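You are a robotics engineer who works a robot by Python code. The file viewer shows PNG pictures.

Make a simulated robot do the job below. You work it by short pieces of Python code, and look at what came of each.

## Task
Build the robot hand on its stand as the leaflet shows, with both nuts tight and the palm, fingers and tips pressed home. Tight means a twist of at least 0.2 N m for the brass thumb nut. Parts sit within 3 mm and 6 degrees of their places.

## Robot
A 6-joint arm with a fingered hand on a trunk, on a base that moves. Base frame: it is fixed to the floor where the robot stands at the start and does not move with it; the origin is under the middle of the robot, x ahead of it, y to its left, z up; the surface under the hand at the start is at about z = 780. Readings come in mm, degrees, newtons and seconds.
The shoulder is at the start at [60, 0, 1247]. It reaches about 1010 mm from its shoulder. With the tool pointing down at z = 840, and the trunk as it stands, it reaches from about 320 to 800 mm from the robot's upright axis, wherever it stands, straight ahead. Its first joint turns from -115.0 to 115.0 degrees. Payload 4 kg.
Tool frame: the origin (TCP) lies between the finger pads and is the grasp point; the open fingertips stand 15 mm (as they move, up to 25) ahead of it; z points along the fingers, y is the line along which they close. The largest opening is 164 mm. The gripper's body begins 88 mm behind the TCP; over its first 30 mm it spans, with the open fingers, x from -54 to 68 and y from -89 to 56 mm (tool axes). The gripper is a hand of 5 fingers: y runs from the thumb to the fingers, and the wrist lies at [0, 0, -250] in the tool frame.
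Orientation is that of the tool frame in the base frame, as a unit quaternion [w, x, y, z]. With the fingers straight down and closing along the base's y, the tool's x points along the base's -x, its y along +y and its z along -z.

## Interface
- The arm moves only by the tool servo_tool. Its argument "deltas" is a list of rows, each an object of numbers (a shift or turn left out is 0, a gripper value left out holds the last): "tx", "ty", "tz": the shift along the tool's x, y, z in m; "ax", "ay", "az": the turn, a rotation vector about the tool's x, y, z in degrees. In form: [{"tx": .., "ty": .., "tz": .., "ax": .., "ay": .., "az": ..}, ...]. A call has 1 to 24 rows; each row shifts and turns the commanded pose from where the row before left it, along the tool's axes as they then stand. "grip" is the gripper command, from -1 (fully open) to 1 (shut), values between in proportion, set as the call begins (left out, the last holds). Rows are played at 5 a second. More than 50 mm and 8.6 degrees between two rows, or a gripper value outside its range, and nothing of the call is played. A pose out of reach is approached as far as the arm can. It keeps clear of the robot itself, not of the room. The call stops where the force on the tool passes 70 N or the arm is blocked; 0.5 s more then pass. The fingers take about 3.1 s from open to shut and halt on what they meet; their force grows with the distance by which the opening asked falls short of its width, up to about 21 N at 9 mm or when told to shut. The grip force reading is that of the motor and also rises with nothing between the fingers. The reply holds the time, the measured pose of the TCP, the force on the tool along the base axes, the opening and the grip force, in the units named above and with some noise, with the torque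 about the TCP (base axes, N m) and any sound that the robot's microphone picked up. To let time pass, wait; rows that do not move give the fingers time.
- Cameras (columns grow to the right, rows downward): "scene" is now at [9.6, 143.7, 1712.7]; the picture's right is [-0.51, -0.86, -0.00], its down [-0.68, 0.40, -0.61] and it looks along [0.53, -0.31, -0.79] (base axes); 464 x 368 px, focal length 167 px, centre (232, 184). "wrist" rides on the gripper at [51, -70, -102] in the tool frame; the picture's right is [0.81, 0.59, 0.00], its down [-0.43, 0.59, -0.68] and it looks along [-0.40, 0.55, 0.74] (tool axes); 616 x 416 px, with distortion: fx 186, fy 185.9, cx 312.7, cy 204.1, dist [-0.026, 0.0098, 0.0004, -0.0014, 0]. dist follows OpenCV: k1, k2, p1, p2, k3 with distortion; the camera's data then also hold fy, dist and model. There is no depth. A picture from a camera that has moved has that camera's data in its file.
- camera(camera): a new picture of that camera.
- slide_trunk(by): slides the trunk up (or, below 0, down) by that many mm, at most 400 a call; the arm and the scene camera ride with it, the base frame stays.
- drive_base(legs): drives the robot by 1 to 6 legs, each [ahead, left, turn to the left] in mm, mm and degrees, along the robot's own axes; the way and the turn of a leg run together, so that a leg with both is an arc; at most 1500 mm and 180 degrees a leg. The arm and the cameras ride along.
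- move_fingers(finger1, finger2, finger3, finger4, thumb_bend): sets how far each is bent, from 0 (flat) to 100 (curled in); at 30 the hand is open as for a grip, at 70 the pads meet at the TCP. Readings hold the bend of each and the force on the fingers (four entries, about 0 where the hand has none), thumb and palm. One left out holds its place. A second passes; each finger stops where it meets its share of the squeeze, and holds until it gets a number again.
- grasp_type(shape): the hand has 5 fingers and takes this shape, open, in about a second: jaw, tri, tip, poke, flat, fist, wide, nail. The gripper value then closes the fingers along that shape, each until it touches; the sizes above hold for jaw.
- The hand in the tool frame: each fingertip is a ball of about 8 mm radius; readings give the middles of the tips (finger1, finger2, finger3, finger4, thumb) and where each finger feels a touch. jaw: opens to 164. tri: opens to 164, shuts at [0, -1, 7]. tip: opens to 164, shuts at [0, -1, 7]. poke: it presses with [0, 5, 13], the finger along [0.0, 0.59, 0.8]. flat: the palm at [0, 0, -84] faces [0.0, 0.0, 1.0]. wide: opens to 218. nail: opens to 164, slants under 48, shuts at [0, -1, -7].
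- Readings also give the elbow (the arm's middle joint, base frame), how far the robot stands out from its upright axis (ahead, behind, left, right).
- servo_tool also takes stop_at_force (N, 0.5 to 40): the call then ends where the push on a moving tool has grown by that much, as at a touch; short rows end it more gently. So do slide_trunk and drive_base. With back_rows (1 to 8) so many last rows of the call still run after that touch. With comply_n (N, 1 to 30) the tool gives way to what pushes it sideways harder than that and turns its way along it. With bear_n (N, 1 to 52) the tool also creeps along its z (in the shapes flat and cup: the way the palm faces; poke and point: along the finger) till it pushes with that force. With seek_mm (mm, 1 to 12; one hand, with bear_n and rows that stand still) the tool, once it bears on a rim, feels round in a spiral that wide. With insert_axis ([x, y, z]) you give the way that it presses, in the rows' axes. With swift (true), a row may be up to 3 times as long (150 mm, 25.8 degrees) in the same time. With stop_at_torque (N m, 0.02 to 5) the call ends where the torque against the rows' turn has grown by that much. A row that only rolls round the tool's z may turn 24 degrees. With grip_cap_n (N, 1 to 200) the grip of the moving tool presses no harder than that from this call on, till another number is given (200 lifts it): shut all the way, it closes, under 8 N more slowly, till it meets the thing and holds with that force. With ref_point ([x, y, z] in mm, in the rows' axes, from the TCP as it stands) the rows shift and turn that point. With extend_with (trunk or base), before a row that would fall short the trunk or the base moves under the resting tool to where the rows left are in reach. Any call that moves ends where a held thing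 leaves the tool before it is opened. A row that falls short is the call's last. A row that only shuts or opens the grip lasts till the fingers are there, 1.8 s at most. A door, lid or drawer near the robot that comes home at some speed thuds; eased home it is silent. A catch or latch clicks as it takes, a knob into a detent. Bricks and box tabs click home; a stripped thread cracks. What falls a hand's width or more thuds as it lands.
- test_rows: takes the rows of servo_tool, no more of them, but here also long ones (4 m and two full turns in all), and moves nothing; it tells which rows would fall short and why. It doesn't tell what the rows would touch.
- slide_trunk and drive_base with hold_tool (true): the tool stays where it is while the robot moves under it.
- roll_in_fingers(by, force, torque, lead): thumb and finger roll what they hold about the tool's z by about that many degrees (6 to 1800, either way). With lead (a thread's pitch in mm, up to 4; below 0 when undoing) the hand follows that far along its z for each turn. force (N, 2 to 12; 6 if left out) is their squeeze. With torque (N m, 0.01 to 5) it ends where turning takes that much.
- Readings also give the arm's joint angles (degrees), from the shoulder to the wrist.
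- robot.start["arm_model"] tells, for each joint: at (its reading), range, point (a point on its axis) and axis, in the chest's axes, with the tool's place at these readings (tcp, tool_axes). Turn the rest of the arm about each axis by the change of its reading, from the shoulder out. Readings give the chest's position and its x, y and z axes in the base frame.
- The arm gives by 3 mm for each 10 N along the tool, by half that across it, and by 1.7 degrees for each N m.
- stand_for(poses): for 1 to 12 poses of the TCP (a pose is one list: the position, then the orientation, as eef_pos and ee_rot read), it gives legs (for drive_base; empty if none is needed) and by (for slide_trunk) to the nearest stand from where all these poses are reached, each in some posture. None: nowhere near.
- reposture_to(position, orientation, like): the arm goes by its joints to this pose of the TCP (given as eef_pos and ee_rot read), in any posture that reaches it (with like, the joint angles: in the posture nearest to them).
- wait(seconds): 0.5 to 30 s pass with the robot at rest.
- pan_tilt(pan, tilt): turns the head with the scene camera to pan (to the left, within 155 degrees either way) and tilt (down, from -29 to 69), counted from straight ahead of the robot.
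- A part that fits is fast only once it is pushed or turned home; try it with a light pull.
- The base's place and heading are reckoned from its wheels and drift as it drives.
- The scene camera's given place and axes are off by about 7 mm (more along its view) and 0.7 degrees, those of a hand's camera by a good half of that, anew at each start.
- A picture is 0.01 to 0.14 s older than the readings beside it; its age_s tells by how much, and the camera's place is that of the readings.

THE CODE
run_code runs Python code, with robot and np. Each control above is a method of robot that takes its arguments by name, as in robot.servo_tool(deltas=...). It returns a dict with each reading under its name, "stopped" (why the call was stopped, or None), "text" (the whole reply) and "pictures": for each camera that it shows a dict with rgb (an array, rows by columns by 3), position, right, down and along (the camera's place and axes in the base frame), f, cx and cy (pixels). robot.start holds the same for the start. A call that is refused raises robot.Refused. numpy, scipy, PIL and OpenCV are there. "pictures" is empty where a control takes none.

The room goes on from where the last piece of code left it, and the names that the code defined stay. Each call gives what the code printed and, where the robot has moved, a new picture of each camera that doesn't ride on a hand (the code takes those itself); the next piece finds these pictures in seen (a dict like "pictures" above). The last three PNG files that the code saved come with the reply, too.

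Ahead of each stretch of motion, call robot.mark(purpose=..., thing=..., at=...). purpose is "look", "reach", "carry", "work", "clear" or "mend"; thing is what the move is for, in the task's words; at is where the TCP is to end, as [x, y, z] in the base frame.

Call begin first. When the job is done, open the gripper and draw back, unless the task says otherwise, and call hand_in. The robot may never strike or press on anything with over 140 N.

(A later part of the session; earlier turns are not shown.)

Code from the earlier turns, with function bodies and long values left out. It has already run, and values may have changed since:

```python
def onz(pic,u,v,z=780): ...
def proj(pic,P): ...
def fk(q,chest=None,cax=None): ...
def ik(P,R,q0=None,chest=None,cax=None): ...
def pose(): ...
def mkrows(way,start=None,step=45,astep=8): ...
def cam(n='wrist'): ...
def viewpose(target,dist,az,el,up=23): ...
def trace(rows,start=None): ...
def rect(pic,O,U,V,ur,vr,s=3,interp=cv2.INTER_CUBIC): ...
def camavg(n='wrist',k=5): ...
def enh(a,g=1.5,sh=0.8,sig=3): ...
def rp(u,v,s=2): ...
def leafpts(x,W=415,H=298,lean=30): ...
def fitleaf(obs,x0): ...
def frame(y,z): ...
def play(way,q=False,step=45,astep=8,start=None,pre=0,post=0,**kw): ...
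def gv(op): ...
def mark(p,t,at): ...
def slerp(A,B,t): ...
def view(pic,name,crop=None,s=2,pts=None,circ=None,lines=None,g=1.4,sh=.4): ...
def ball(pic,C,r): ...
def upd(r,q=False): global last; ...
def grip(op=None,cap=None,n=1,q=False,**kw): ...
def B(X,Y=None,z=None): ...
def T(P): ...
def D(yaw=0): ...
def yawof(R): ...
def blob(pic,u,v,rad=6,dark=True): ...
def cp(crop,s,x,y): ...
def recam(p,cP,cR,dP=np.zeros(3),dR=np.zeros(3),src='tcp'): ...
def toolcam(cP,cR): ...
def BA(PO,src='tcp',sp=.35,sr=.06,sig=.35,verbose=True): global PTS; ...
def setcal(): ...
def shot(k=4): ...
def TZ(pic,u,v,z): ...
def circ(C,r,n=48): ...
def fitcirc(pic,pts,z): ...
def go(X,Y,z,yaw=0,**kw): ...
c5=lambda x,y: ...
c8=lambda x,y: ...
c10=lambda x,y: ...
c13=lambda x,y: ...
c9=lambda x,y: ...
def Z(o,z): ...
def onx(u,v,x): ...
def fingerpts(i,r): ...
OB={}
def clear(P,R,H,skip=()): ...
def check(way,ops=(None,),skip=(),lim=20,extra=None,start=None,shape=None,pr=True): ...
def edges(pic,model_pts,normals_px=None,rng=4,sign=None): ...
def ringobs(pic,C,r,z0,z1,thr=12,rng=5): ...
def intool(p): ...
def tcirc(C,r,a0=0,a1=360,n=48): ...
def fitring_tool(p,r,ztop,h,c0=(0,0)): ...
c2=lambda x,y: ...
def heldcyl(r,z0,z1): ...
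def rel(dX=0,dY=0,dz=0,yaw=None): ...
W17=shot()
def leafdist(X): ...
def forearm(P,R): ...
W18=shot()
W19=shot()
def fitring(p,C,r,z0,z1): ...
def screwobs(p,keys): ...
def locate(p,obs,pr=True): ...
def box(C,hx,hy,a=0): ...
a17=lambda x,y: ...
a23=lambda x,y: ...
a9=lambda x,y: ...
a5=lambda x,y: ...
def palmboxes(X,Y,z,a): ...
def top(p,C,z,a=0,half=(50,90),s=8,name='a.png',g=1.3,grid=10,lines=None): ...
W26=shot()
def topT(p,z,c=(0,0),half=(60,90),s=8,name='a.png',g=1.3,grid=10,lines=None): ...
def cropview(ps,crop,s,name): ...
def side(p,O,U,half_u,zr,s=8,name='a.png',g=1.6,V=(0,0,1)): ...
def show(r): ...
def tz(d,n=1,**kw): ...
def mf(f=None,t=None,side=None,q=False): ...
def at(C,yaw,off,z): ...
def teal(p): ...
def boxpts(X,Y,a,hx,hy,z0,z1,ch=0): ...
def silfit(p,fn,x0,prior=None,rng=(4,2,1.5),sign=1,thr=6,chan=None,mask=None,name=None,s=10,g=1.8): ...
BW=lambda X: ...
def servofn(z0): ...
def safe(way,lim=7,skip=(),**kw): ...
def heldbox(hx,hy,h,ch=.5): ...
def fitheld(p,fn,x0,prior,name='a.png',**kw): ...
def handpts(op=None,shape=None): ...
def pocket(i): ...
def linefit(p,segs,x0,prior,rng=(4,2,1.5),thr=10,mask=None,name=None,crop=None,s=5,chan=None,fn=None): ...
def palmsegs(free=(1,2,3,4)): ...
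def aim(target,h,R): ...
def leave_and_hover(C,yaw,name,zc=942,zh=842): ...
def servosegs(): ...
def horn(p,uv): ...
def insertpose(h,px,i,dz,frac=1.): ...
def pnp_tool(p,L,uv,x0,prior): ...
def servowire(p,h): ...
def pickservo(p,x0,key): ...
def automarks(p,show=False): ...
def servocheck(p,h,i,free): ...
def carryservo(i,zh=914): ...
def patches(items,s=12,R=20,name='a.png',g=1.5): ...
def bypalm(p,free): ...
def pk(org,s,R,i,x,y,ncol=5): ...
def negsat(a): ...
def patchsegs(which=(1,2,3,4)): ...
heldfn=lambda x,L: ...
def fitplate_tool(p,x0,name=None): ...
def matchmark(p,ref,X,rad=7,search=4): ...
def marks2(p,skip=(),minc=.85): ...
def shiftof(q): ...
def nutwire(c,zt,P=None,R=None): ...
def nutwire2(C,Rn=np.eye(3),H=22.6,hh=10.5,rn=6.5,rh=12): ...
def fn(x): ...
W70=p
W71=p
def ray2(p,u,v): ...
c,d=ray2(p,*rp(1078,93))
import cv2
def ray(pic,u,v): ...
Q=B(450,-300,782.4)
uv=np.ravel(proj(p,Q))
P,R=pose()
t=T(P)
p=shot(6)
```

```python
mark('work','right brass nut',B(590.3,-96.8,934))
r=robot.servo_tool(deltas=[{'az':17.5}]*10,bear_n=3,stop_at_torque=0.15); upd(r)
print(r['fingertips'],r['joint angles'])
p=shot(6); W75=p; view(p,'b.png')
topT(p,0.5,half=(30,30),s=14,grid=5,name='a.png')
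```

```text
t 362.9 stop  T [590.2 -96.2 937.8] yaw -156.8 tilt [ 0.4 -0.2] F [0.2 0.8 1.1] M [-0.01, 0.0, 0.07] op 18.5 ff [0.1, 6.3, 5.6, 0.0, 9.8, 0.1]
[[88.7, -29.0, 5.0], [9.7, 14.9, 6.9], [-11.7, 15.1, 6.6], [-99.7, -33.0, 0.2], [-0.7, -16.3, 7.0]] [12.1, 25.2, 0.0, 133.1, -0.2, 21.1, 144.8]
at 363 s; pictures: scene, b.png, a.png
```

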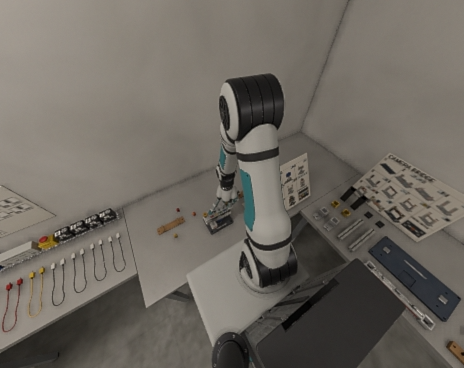

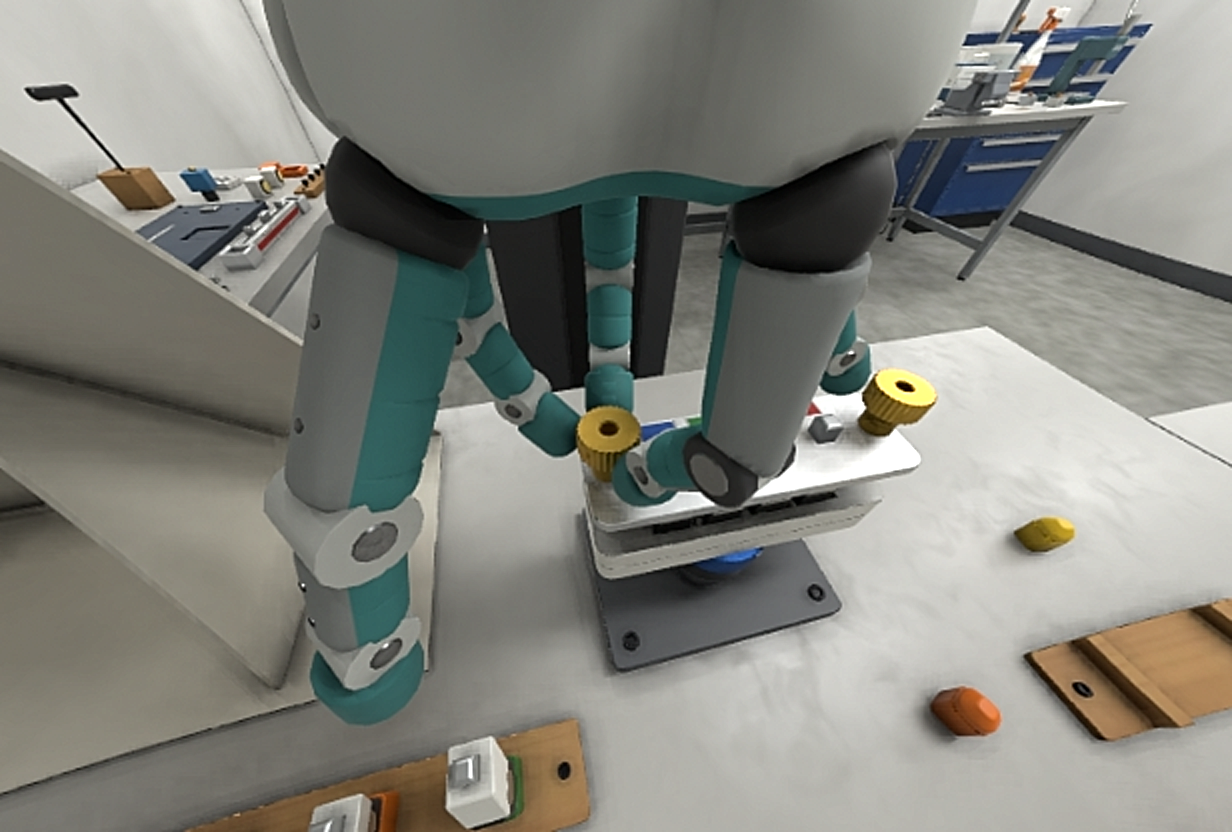

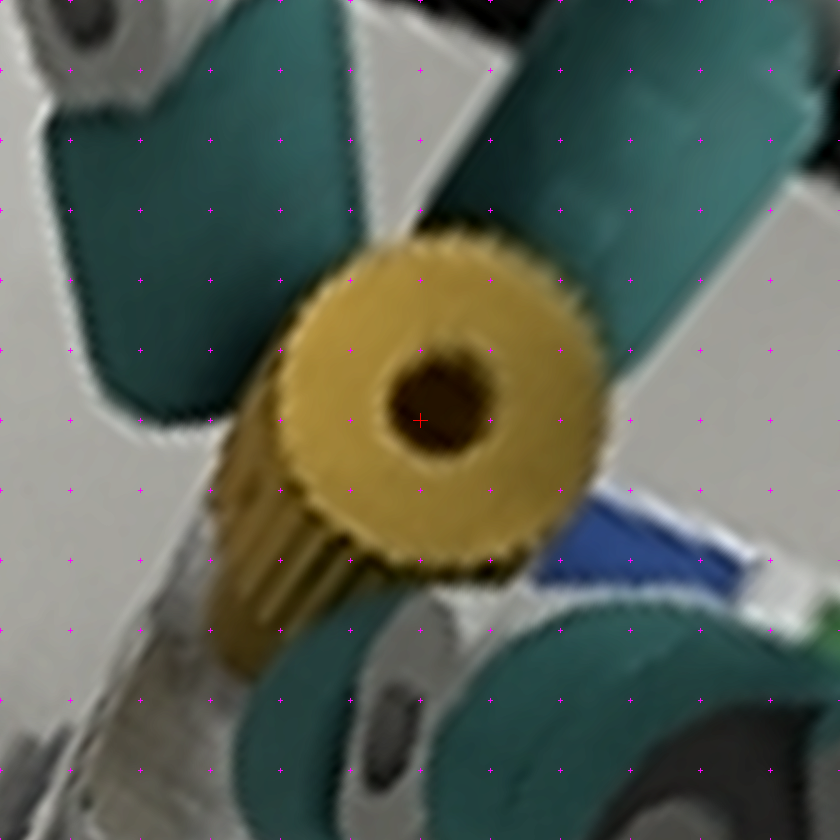

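```python
r=robot.roll_in_fingers(by=1800,lead=1.0,torque=.3,force=7)
upd(r); print(r['joint angles'],r['fingertips'])
p=shot(); W76=p; view(p,'b.png')
topT(p,0.5,half=(30,30),s=14,grid=5,name='a.png')
```

```text
t 436.9 stop  T [589.2 -94.9 935. ] yaw -167.3 tilt [-0.2 -0.3] F [-0.3  0.4 -0.8] M [0.03, -0.01, -0.01] op 47.2 ff [0.1, 0.0, 0.0, 0.0, 0.0, 0.0]
  >> ['fingers rolled: 1090.0', 'strokes: 7']
[11.8, 25.7, 0.0, 133.0, -1.0, 21.2, 156.6] [[111.8, -37.4, -10.2], [18.6, 24.6, 6.9], [-18.6, 26.0, 6.8], [-112.2, -36.5, -10.2], [-0.4, -31.8, 6.1]]
at 437 s; pictures: scene, b.png, a.png
```

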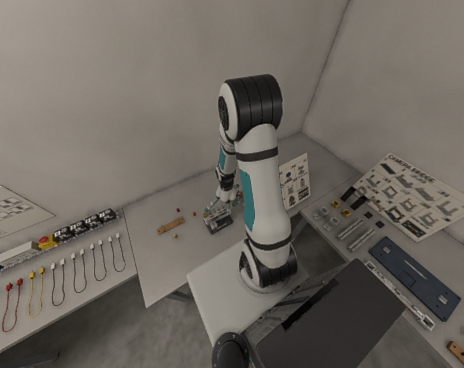

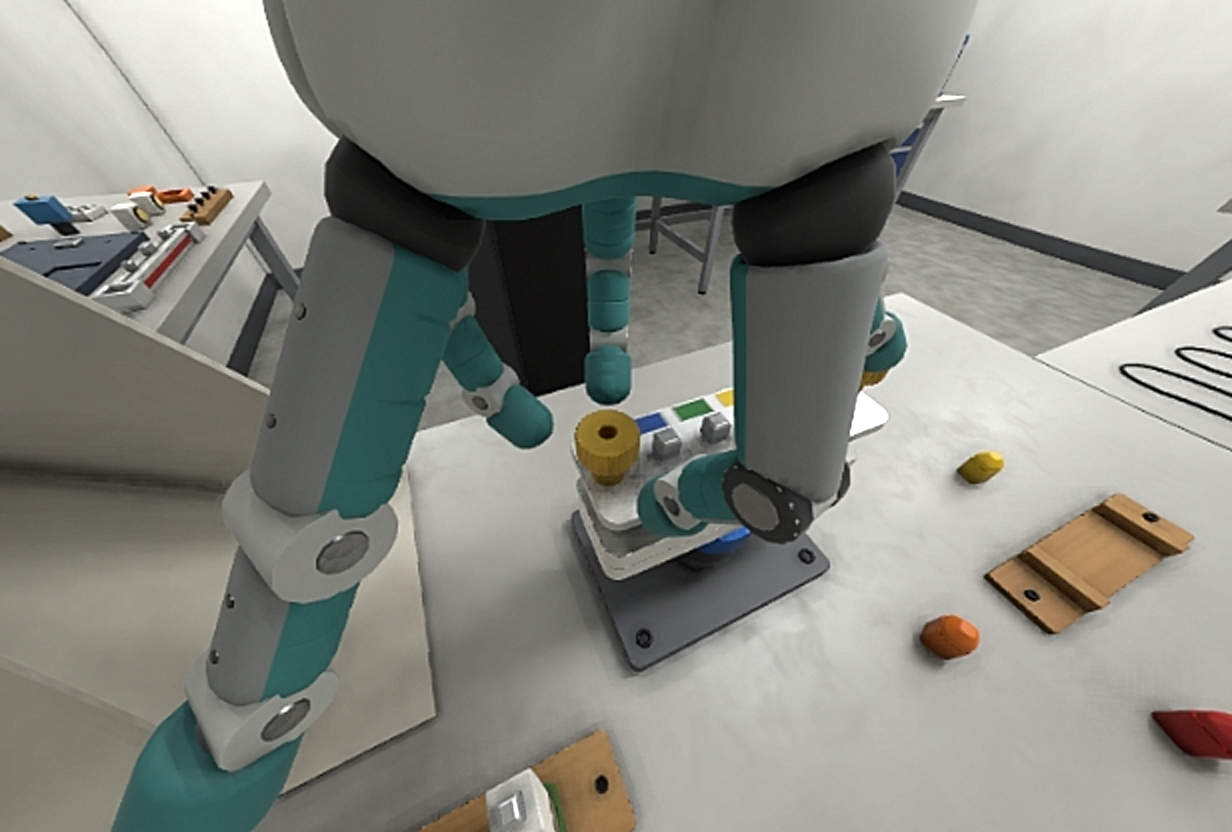

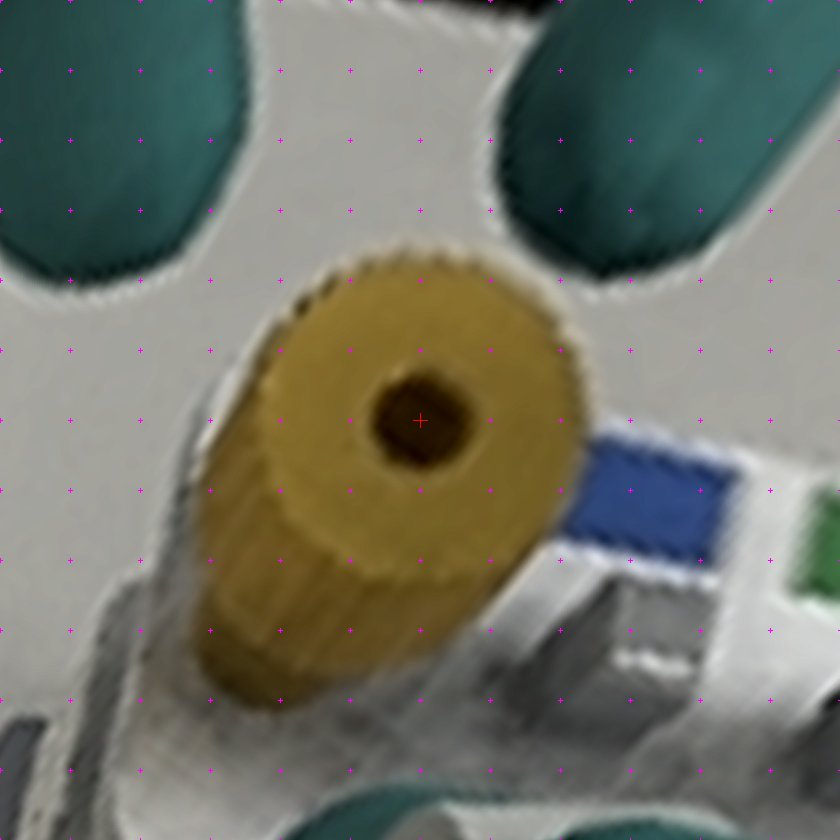

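```python
r=robot.servo_tool(deltas=[{'az':-22.5}]*8,grip=gv(36),grip_cap_n=200); upd(r)
p=shot(); W77=p
topT(p,0.5,half=(30,30),s=14,grid=5,name='a.png')
view(p,'b.png')
```

```text
t 439.0 stop  T [588.9 -94.8 935.2] yaw 12.7 tilt [-0.3 -0.4] F [-0.3  0.3 -0.5] M [-0.03, -0.01, -0.01] op 35.9 ff [0.0, 0.0, 0.0, 0.0, 0.1, 0.0]
at 439 s; pictures: scene, a.png, b.png
```

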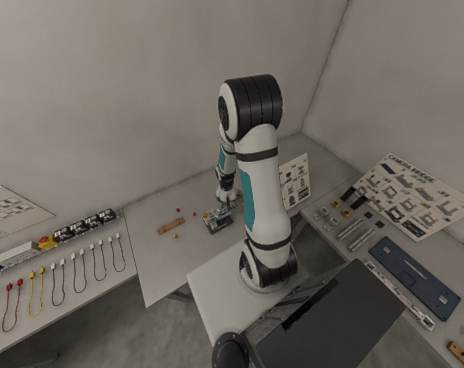

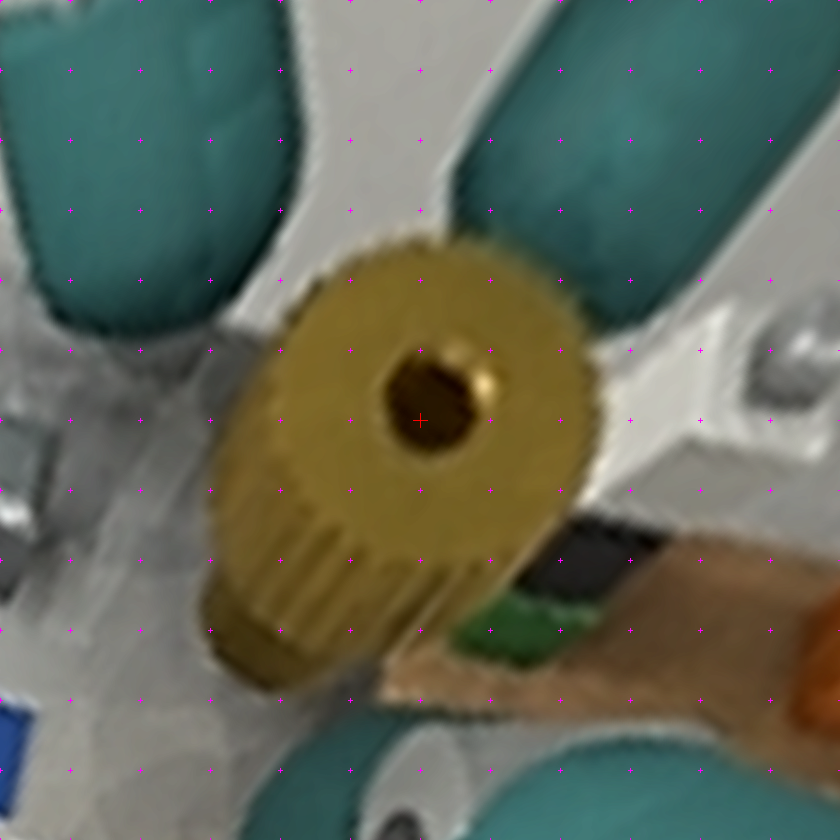

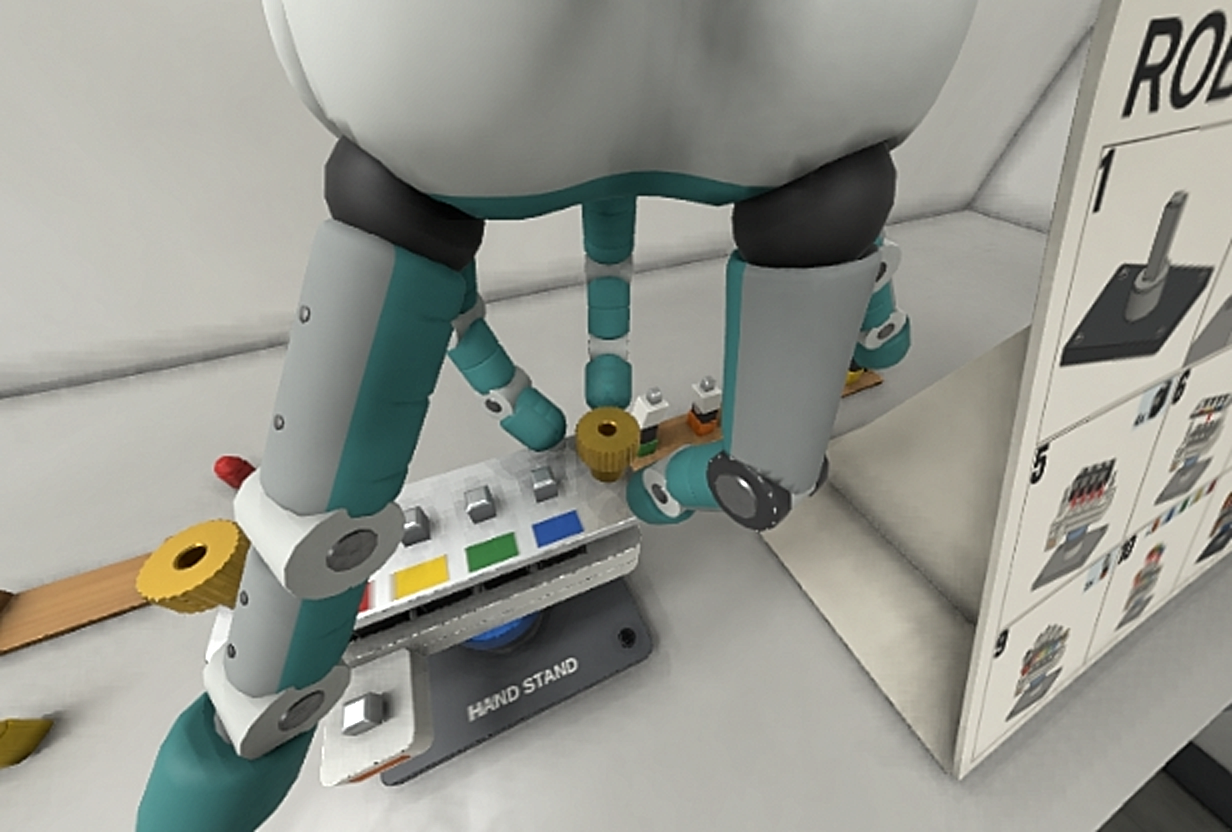

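```python
r=robot.servo_tool(deltas=[{'tx':-0.0004,'ty':0.00065},{},{},{}],grip=1); upd(r)
print(r['fingertips'],r['torque'])
r=robot.servo_tool(deltas=[{'az':10,'tz':0.00003}]*17,stop_at_torque=0.17); upd(r)
print(r['torque'],r['fingertips'],r['joint angles'])
```

```text
t 441.1 stop  T [590.7 -96.  933. ] yaw 12.3 tilt [-0.1 -0.5] F [-1.7 -0.1 -0.3] M [0.01, 0.02, -0.02] op 20.2 ff [0.0, 11.3, 10.8, 0.0, 20.0, 0.0]
[[99.1, -32.2, 0.4], [9.8, 14.3, 6.5], [-11.0, 13.9, 5.6], [-92.6, -29.0, 3.5], [0.4, -16.4, 5.5]] [0.02, 0.01, -0.02]
t 444.9 stop  T [590.5 -96.6 932.9] yaw -157.6 tilt [-0.1 -0.3] F [ 2.1 -1.4 -0.8] M [-0.04, -0.04, 0.05] op 20.1 ff [0.0, 11.6, 10.4, 0.0, 20.6, 0.0]
[-0.05, -0.02, 0.05] [[90.5, -28.8, 5.3], [9.8, 14.3, 6.5], [-9.5, 14.5, 5.6], [-88.6, -29.0, 5.2], [0.4, -16.4, 5.5]] [12.0, 25.9, 0.0, 132.9, -0.7, 21.2, 146.4]
at 445 s; pictures: scene
```

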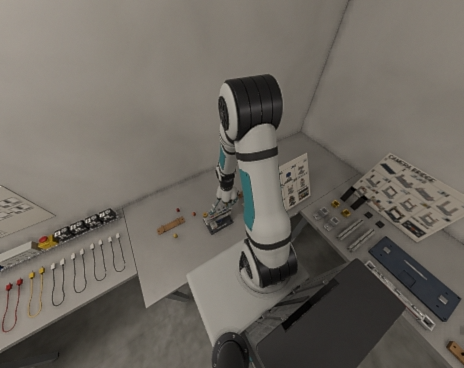

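```python
r=robot.servo_tool(deltas=[{}],grip=gv(36)); upd(r); print(r['fingertips'])
r=robot.servo_tool(deltas=[{'az':-21.25,'tz':-0.0015}]+[{'az':-21.25}]*7); upd(r)
p=shot(); W78=p
topT(p,0.5,half=(30,30),s=14,grid=5,name='a.png')
```

```text
t 446.4 stop  T [589.8 -95.5 935.2] yaw -157.4 tilt [-0.2 -0.2] F [0.6 0.1 0.3] M [-0.02, 0.02, -0.05] op 34.6 ff [0.0, 0.0, 0.1, 0.0, 0.1, 0.0]
[[110.9, -36.5, -8.9], [15.6, 20.3, 6.9], [-15.1, 20.1, 6.1], [-110.0, -35.8, -9.0], [-0.1, -26.2, 7.5]]
t 448.6 stop  T [590.  -95.3 936.3] yaw 13.0 tilt [-0.1 -0.5] F [ 0.1 -0.2  0. ] M [0.0, 0.01, -0.01] op 36.8 ff [0.0, 0.0, 0.0, 0.0, 0.0, 0.0]
at 449 s; pictures: scene, a.png
```

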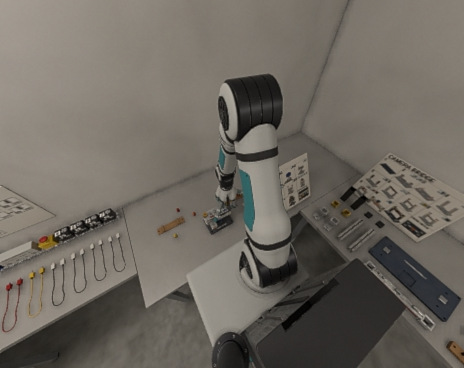

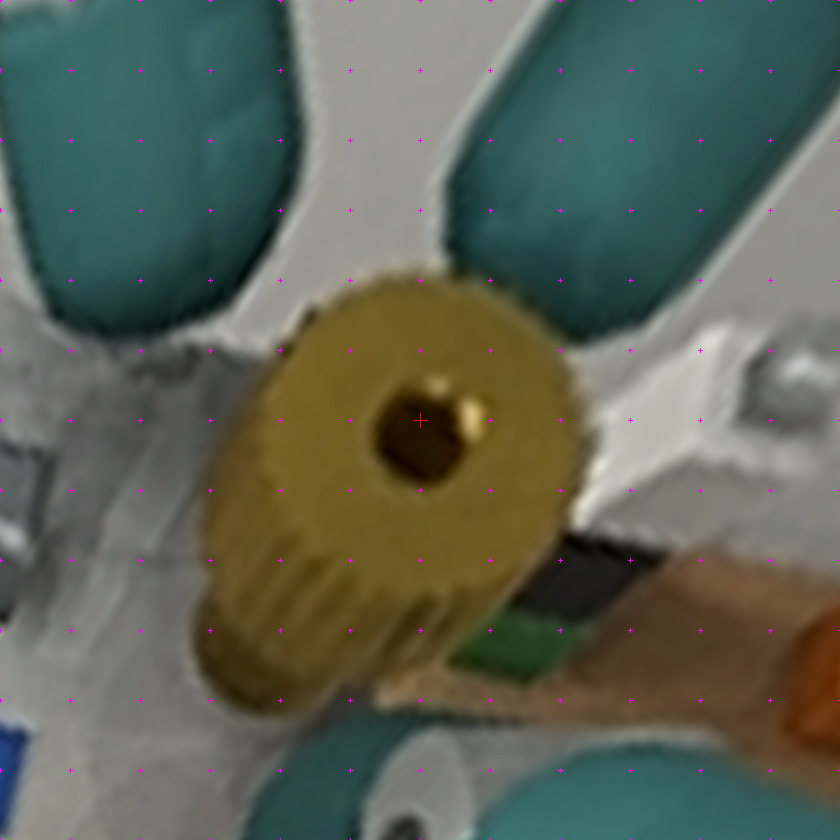

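```python
r=robot.servo_tool(deltas=[{},{},{},{}],grip=1); upd(r)
print(r['fingertips'],r['torque'])
r=robot.servo_tool(deltas=[{'az':10,'tz':0.00003}]*16,stop_at_torque=0.17); upd(r)
print(r['torque'],r['fingertips'],r['joint angles'])
print([l for l in r['text'].split('\n') if 'touch' in l or 'mean' in l or 'allow' in l or 'stop' in l])
```

```text
t 450.7 stop  T [589.8 -95.2 935.8] yaw 12.7 tilt [-0.  -0.4] F [0.3 1.6 0.3] M [0.01, -0.05, -0.01] op 22.0 ff [0.0, 12.0, 11.5, 0.0, 18.4, 0.0]
[[97.3, -32.0, 1.2], [9.6, 14.5, 5.2], [-10.0, 12.6, 6.3], [-94.1, -30.2, 3.7], [0.2, -16.8, 4.9]] [-0.01, -0.05, -0.01]
t 453.5 stop stopped in row 10: the torque grew by the amount asked; the commanded  T [591.4 -97.2 936. ] yaw -82.1 tilt [-0.3 -0.6] F [ 2.1 -1.9 -0.2] M [-0.04, -0.03, 0.19] op 21.5 ff [0.0, 12.4, 12.4, 0.0, 18.0, 0.0]
[-0.05, -0.01, 0.19] [[89.0, -29.3, 5.7], [10.3, 13.0, 6.4], [-9.5, 15.5, 6.3], [-89.7, -29.0, 5.7], [-0.4, -18.1, 5.1]] [11.8, 25.6, 0.0, 132.9, -1.6, 21.5, 71.9]
['touch: [-, [7.4, 9.3, 6.1], [-7.5, 9.8, 5.7], -, [0.7, -12.8, 5.8]]', "joints allow a turn about the tool's z of: [100.0, -240.0]", 'stopped in row 10: the torque grew by the amount asked; the commanded pose is now the measured one']
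at 454 s; pictures: scene
```

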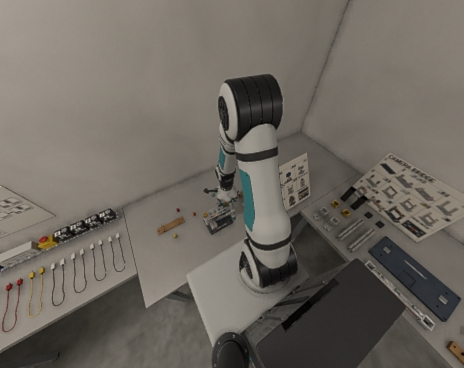

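```python
r=robot.servo_tool(deltas=[{'az':3}]*10+[{}]*2,stop_at_torque=0.11); upd(r)
print(r['torque'],r['fingertips'],r['joint angles'])
print([l for l in r['text'].split('\n') if 'touch' in l or 'mean' in l or 'allow' in l or 'stop' in l])
p=shot(6); W79=p; view(p,'b.png')
```

```text
t 457.0 stop stopped in row 7: the torque grew by the amount asked; the commanded p T [592.  -97.4 935.9] yaw -100.7 tilt [-0.2 -0.4] F [ 2.7 -0.6  0.8] M [0.03, -0.03, 0.26] op 21.9 ff [0.0, 12.3, 13.0, 0.0, 19.4, 0.0]
[0.01, -0.04, 0.26] [[89.0, -29.3, 5.7], [9.7, 12.5, 6.5], [-10.1, 13.0, 6.2], [-89.7, -29.0, 5.7], [-0.4, -18.1, 5.1]] [12.0, 25.7, 0.0, 132.8, -0.6, 21.6, 89.4]
['touch: [-, [5.3, 9.2, 6.6], [-8.6, 9.9, 6.1], -, [0.8, -13.1, 6.0]]', "joints allow a turn about the tool's z of: [80.0, -260.0]", 'stopped in row 7: the torque grew by the amount asked; the commanded pose is now the measured one']
at 457 s; pictures: scene, b.png
```

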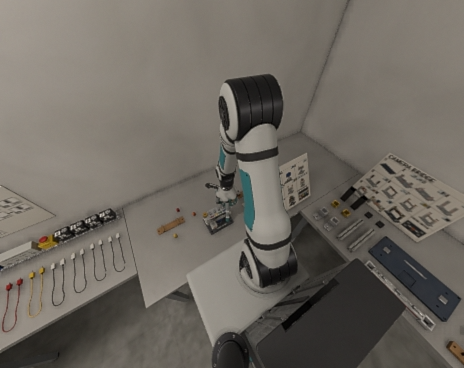

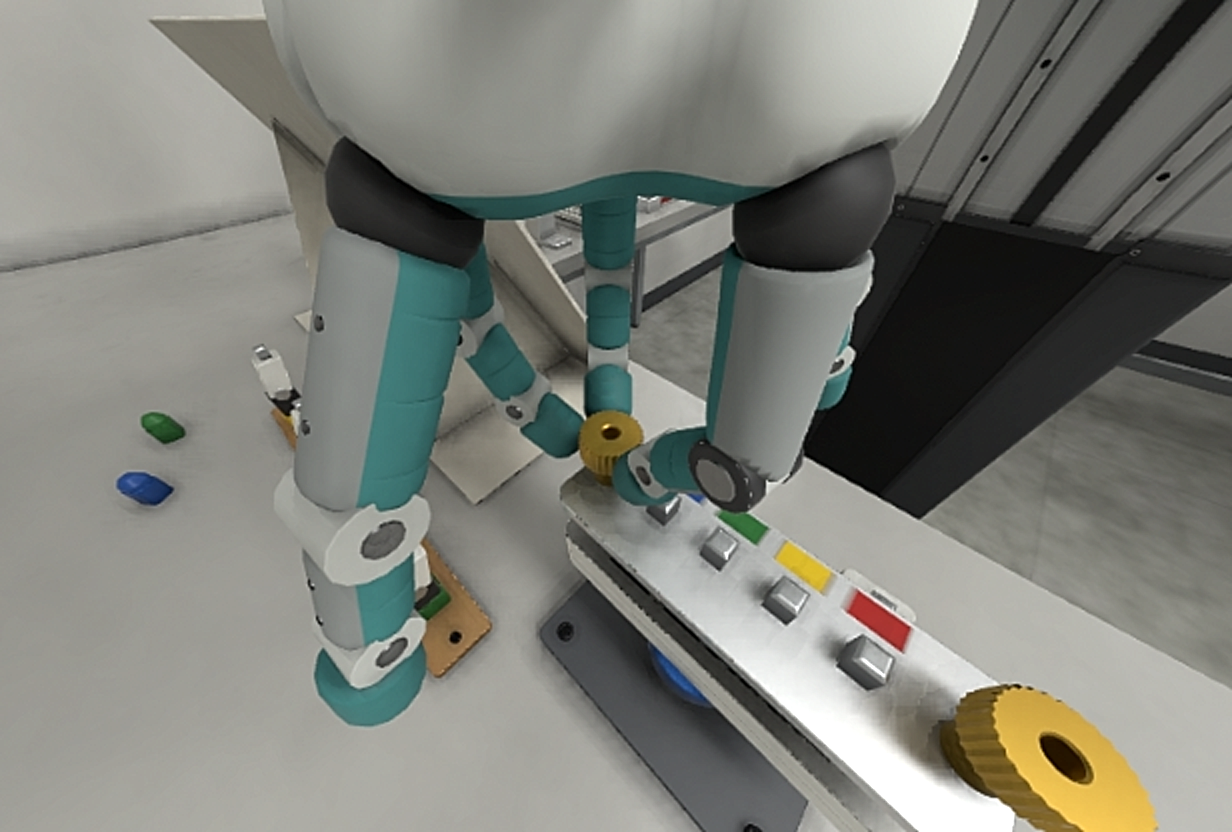

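```python
OB['nutR']=(590.3,-96.6,909,935,12,12,0); OB['nutL']=(592.0,36.0,909,935,12,12,0); OB.pop('nut2',None)
view(W70,'a.png',crop=(780,400,1232,832),s=5)
view(W71,'b.png',crop=(860,380,1232,832),s=5)
for n in 'W5 W8 W9 W17 W18 W19 W26 W50 W51 W60 W70 W71 W73 W75 W76 W77 W79'.split():
    w=globals()[n]; c=T(np.array(w['position']))
    uv=[np.ravel(proj(w,B(680,Y,820))) for Y in (-175,-280,-385)]
    print(n,c.round(0),[ (round((615-u)*2),round((415-v)*2)) for u,v in uv])
```

```text
W5 [ 586. -266. 1209.] [(360, 551), (468, 487), (554, 434)]
W8 [ 548. -211. 1157.] [(395, 459), (507, 408), (597, 367)]
W9 [ 505.   34. 1064.] [(674, 394), (745, 355), (803, 324)]
W17 [514.  23. 936.] [(699, 269), (792, 235), (862, 209)]
W18 [ 666.  -58. 1001.] [(777, 550), (884, 454), (957, 388)]
W19 [ 715. -283.  931.] [(-65542, 139560), (717, 1025), (978, 612)]
W26 [909.  85. 905.] [(934, 211), (856, 168), (806, 142)]
W50 [635. 274. 944.] [(1025, 254), (1067, 226), (1101, 203)]
W51 [636. 273. 913.] [(1077, 206), (1121, 179), (1157, 157)]
W60 [ 684.   43. 1040.] [(156, 710), (-71, 705), (-375, 721)]
W70 [ 727. -215.  956.] [(584, 1441), (904, 756), (1035, 539)]
W71 [ 732. -212.  911.] [(666, 8752), (1099, 782), (1205, 481)]
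W73 [ 500.  -70. 1056.] [(659, 433), (767, 406), (860, 383)]
W75 [ 680. -116. 1044.] [(474, 794), (189, 885), (-346, 1127)]
W76 [ 675. -131. 1040.] [(514, 834), (172, 1061), (-1386, 2389)]
W77 [ 504.  -57. 1040.] [(652, 418), (756, 385), (843, 357)]
W79 [ 660.  -33. 1040.] [(410, 574), (343, 473), (297, 405)]
at 457 s; pictures: a.png, b.png
```

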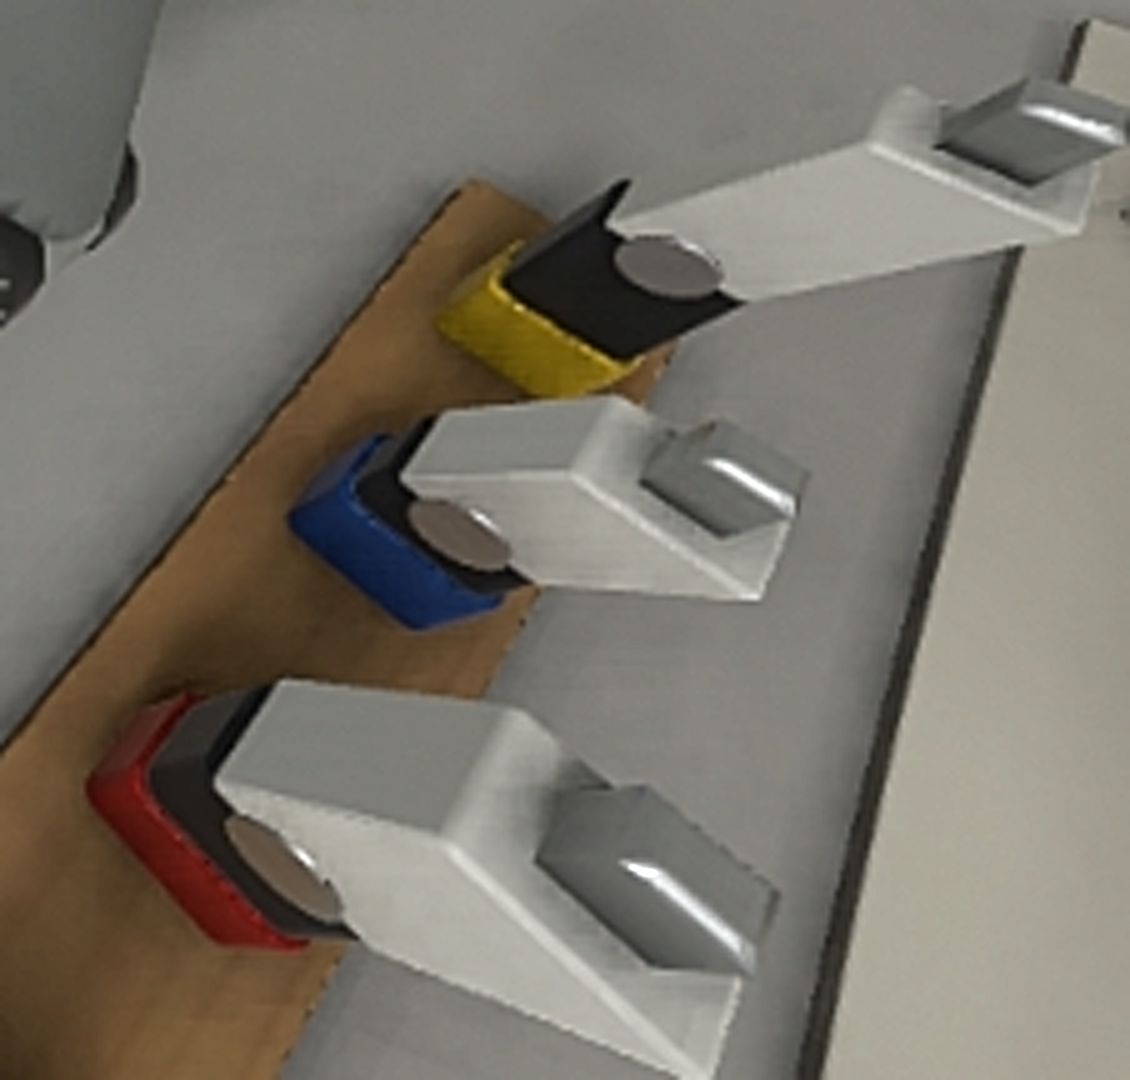

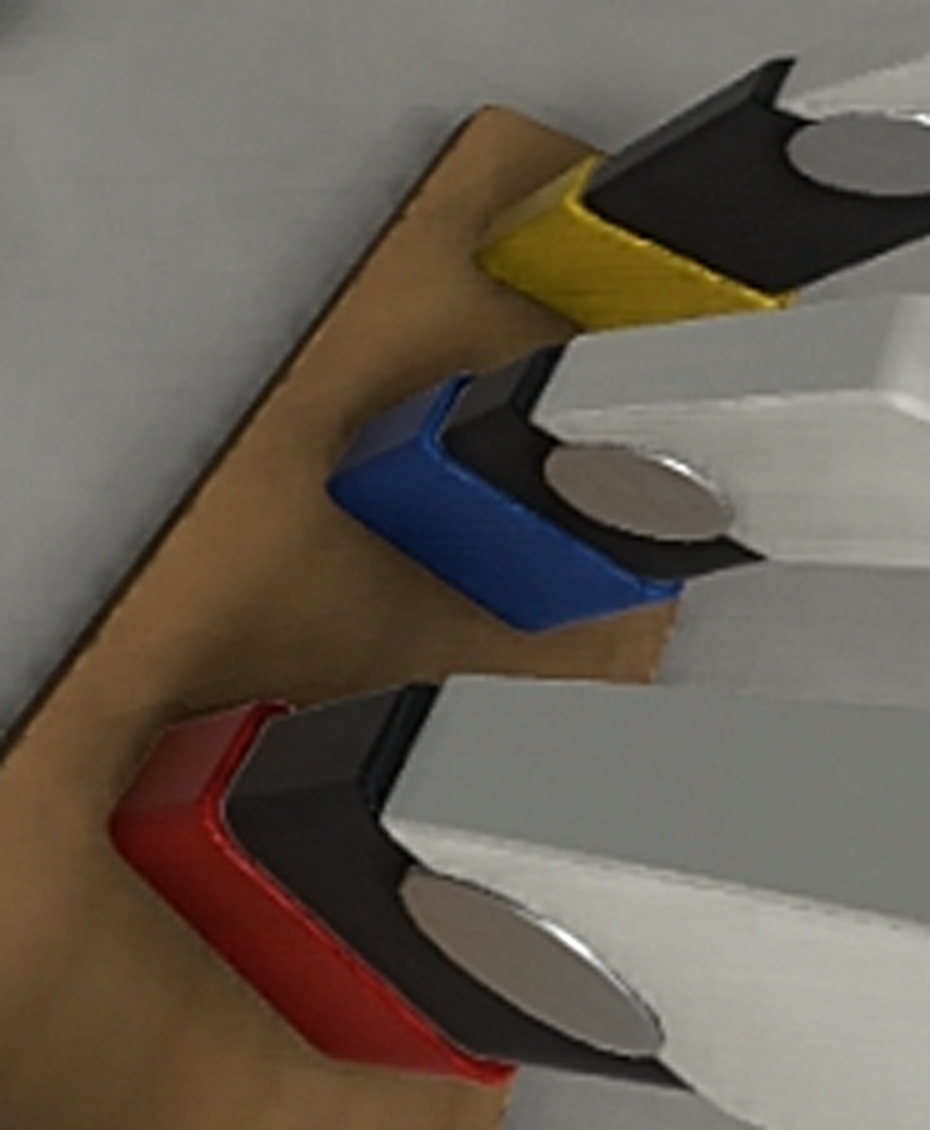

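```python
view(W19,'a.png',crop=(760,480,1232,832),s=5)
view(W18,'b.png',crop=(700,330,1040,630),s=7)
view(W75,'c.png',crop=(260,700,620,832),s=7)
```

```text
at 457 s; pictures: a.png, b.png, c.png
```

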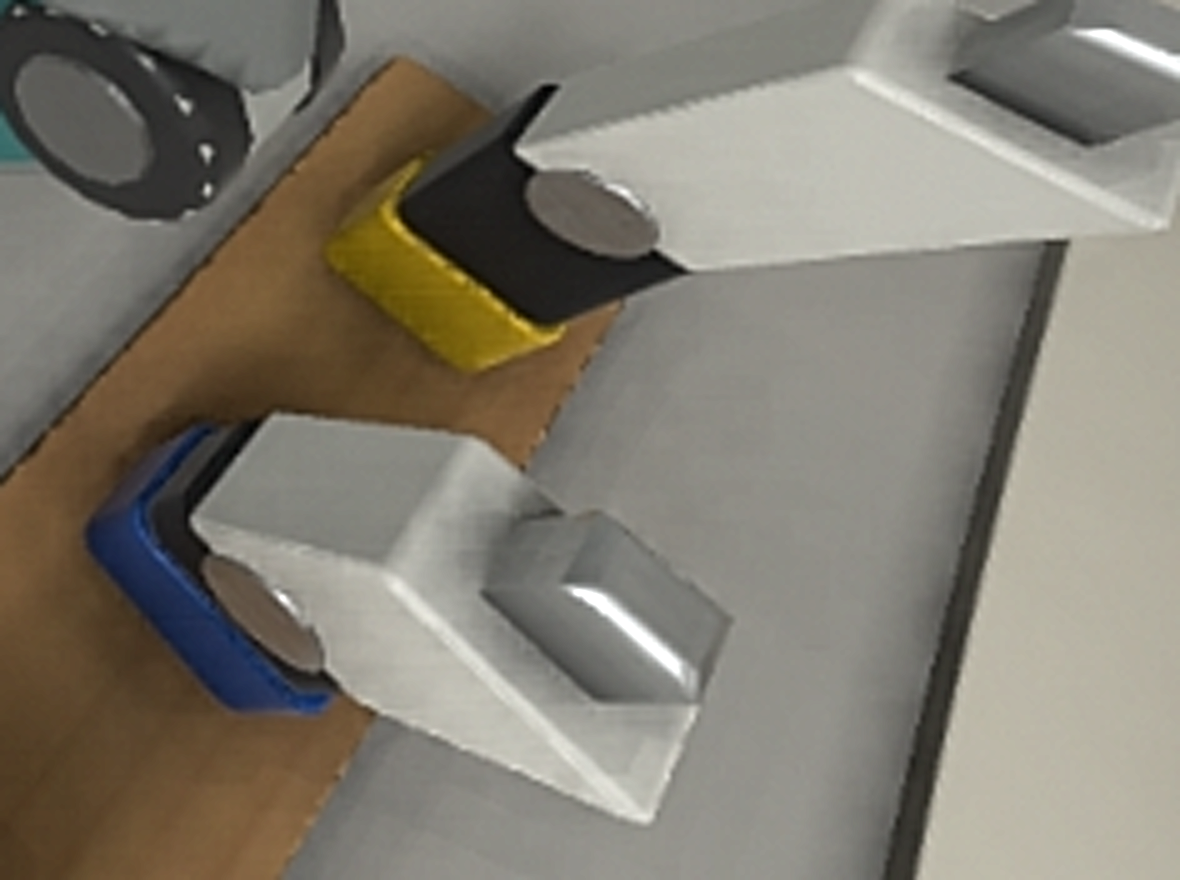

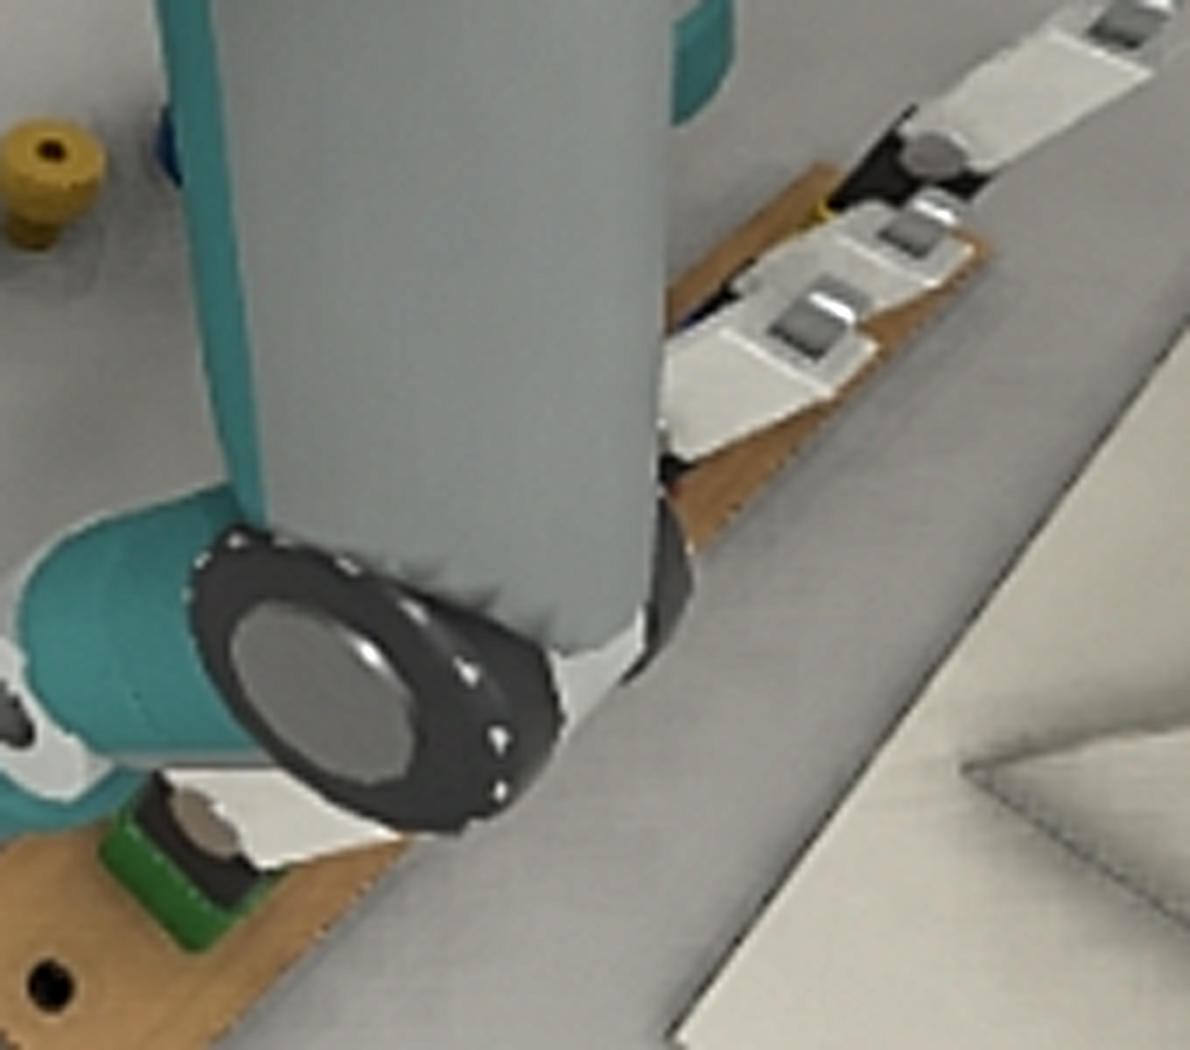

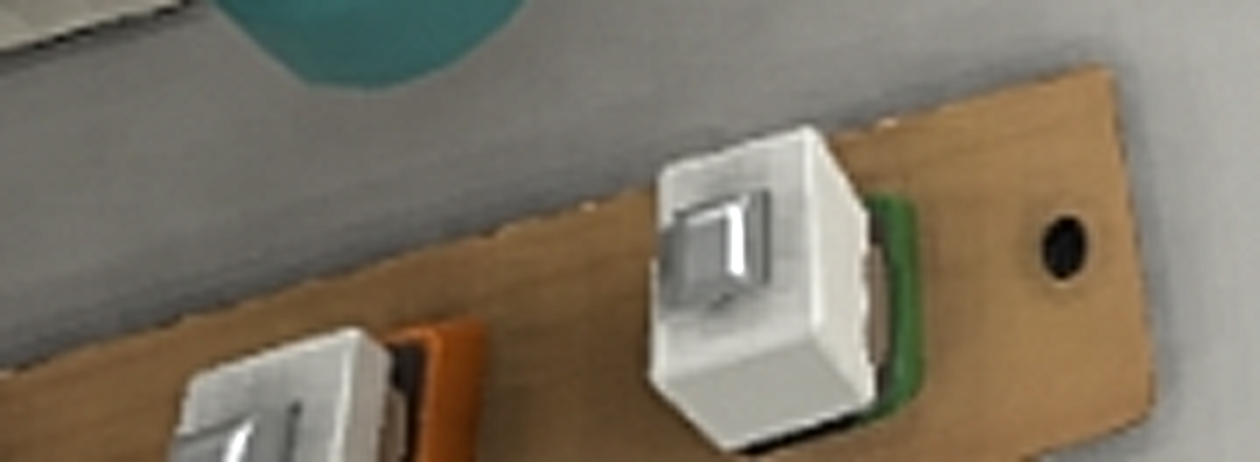

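```python
view(W77,'a.png',crop=(620,350,900,480),s=9)
view(W17,'b.png',crop=(660,150,920,320),s=9)
view(W26,'c.png',crop=(760,90,980,270),s=10)
```

```text
at 457 s; pictures: a.png, b.png, c.png
```

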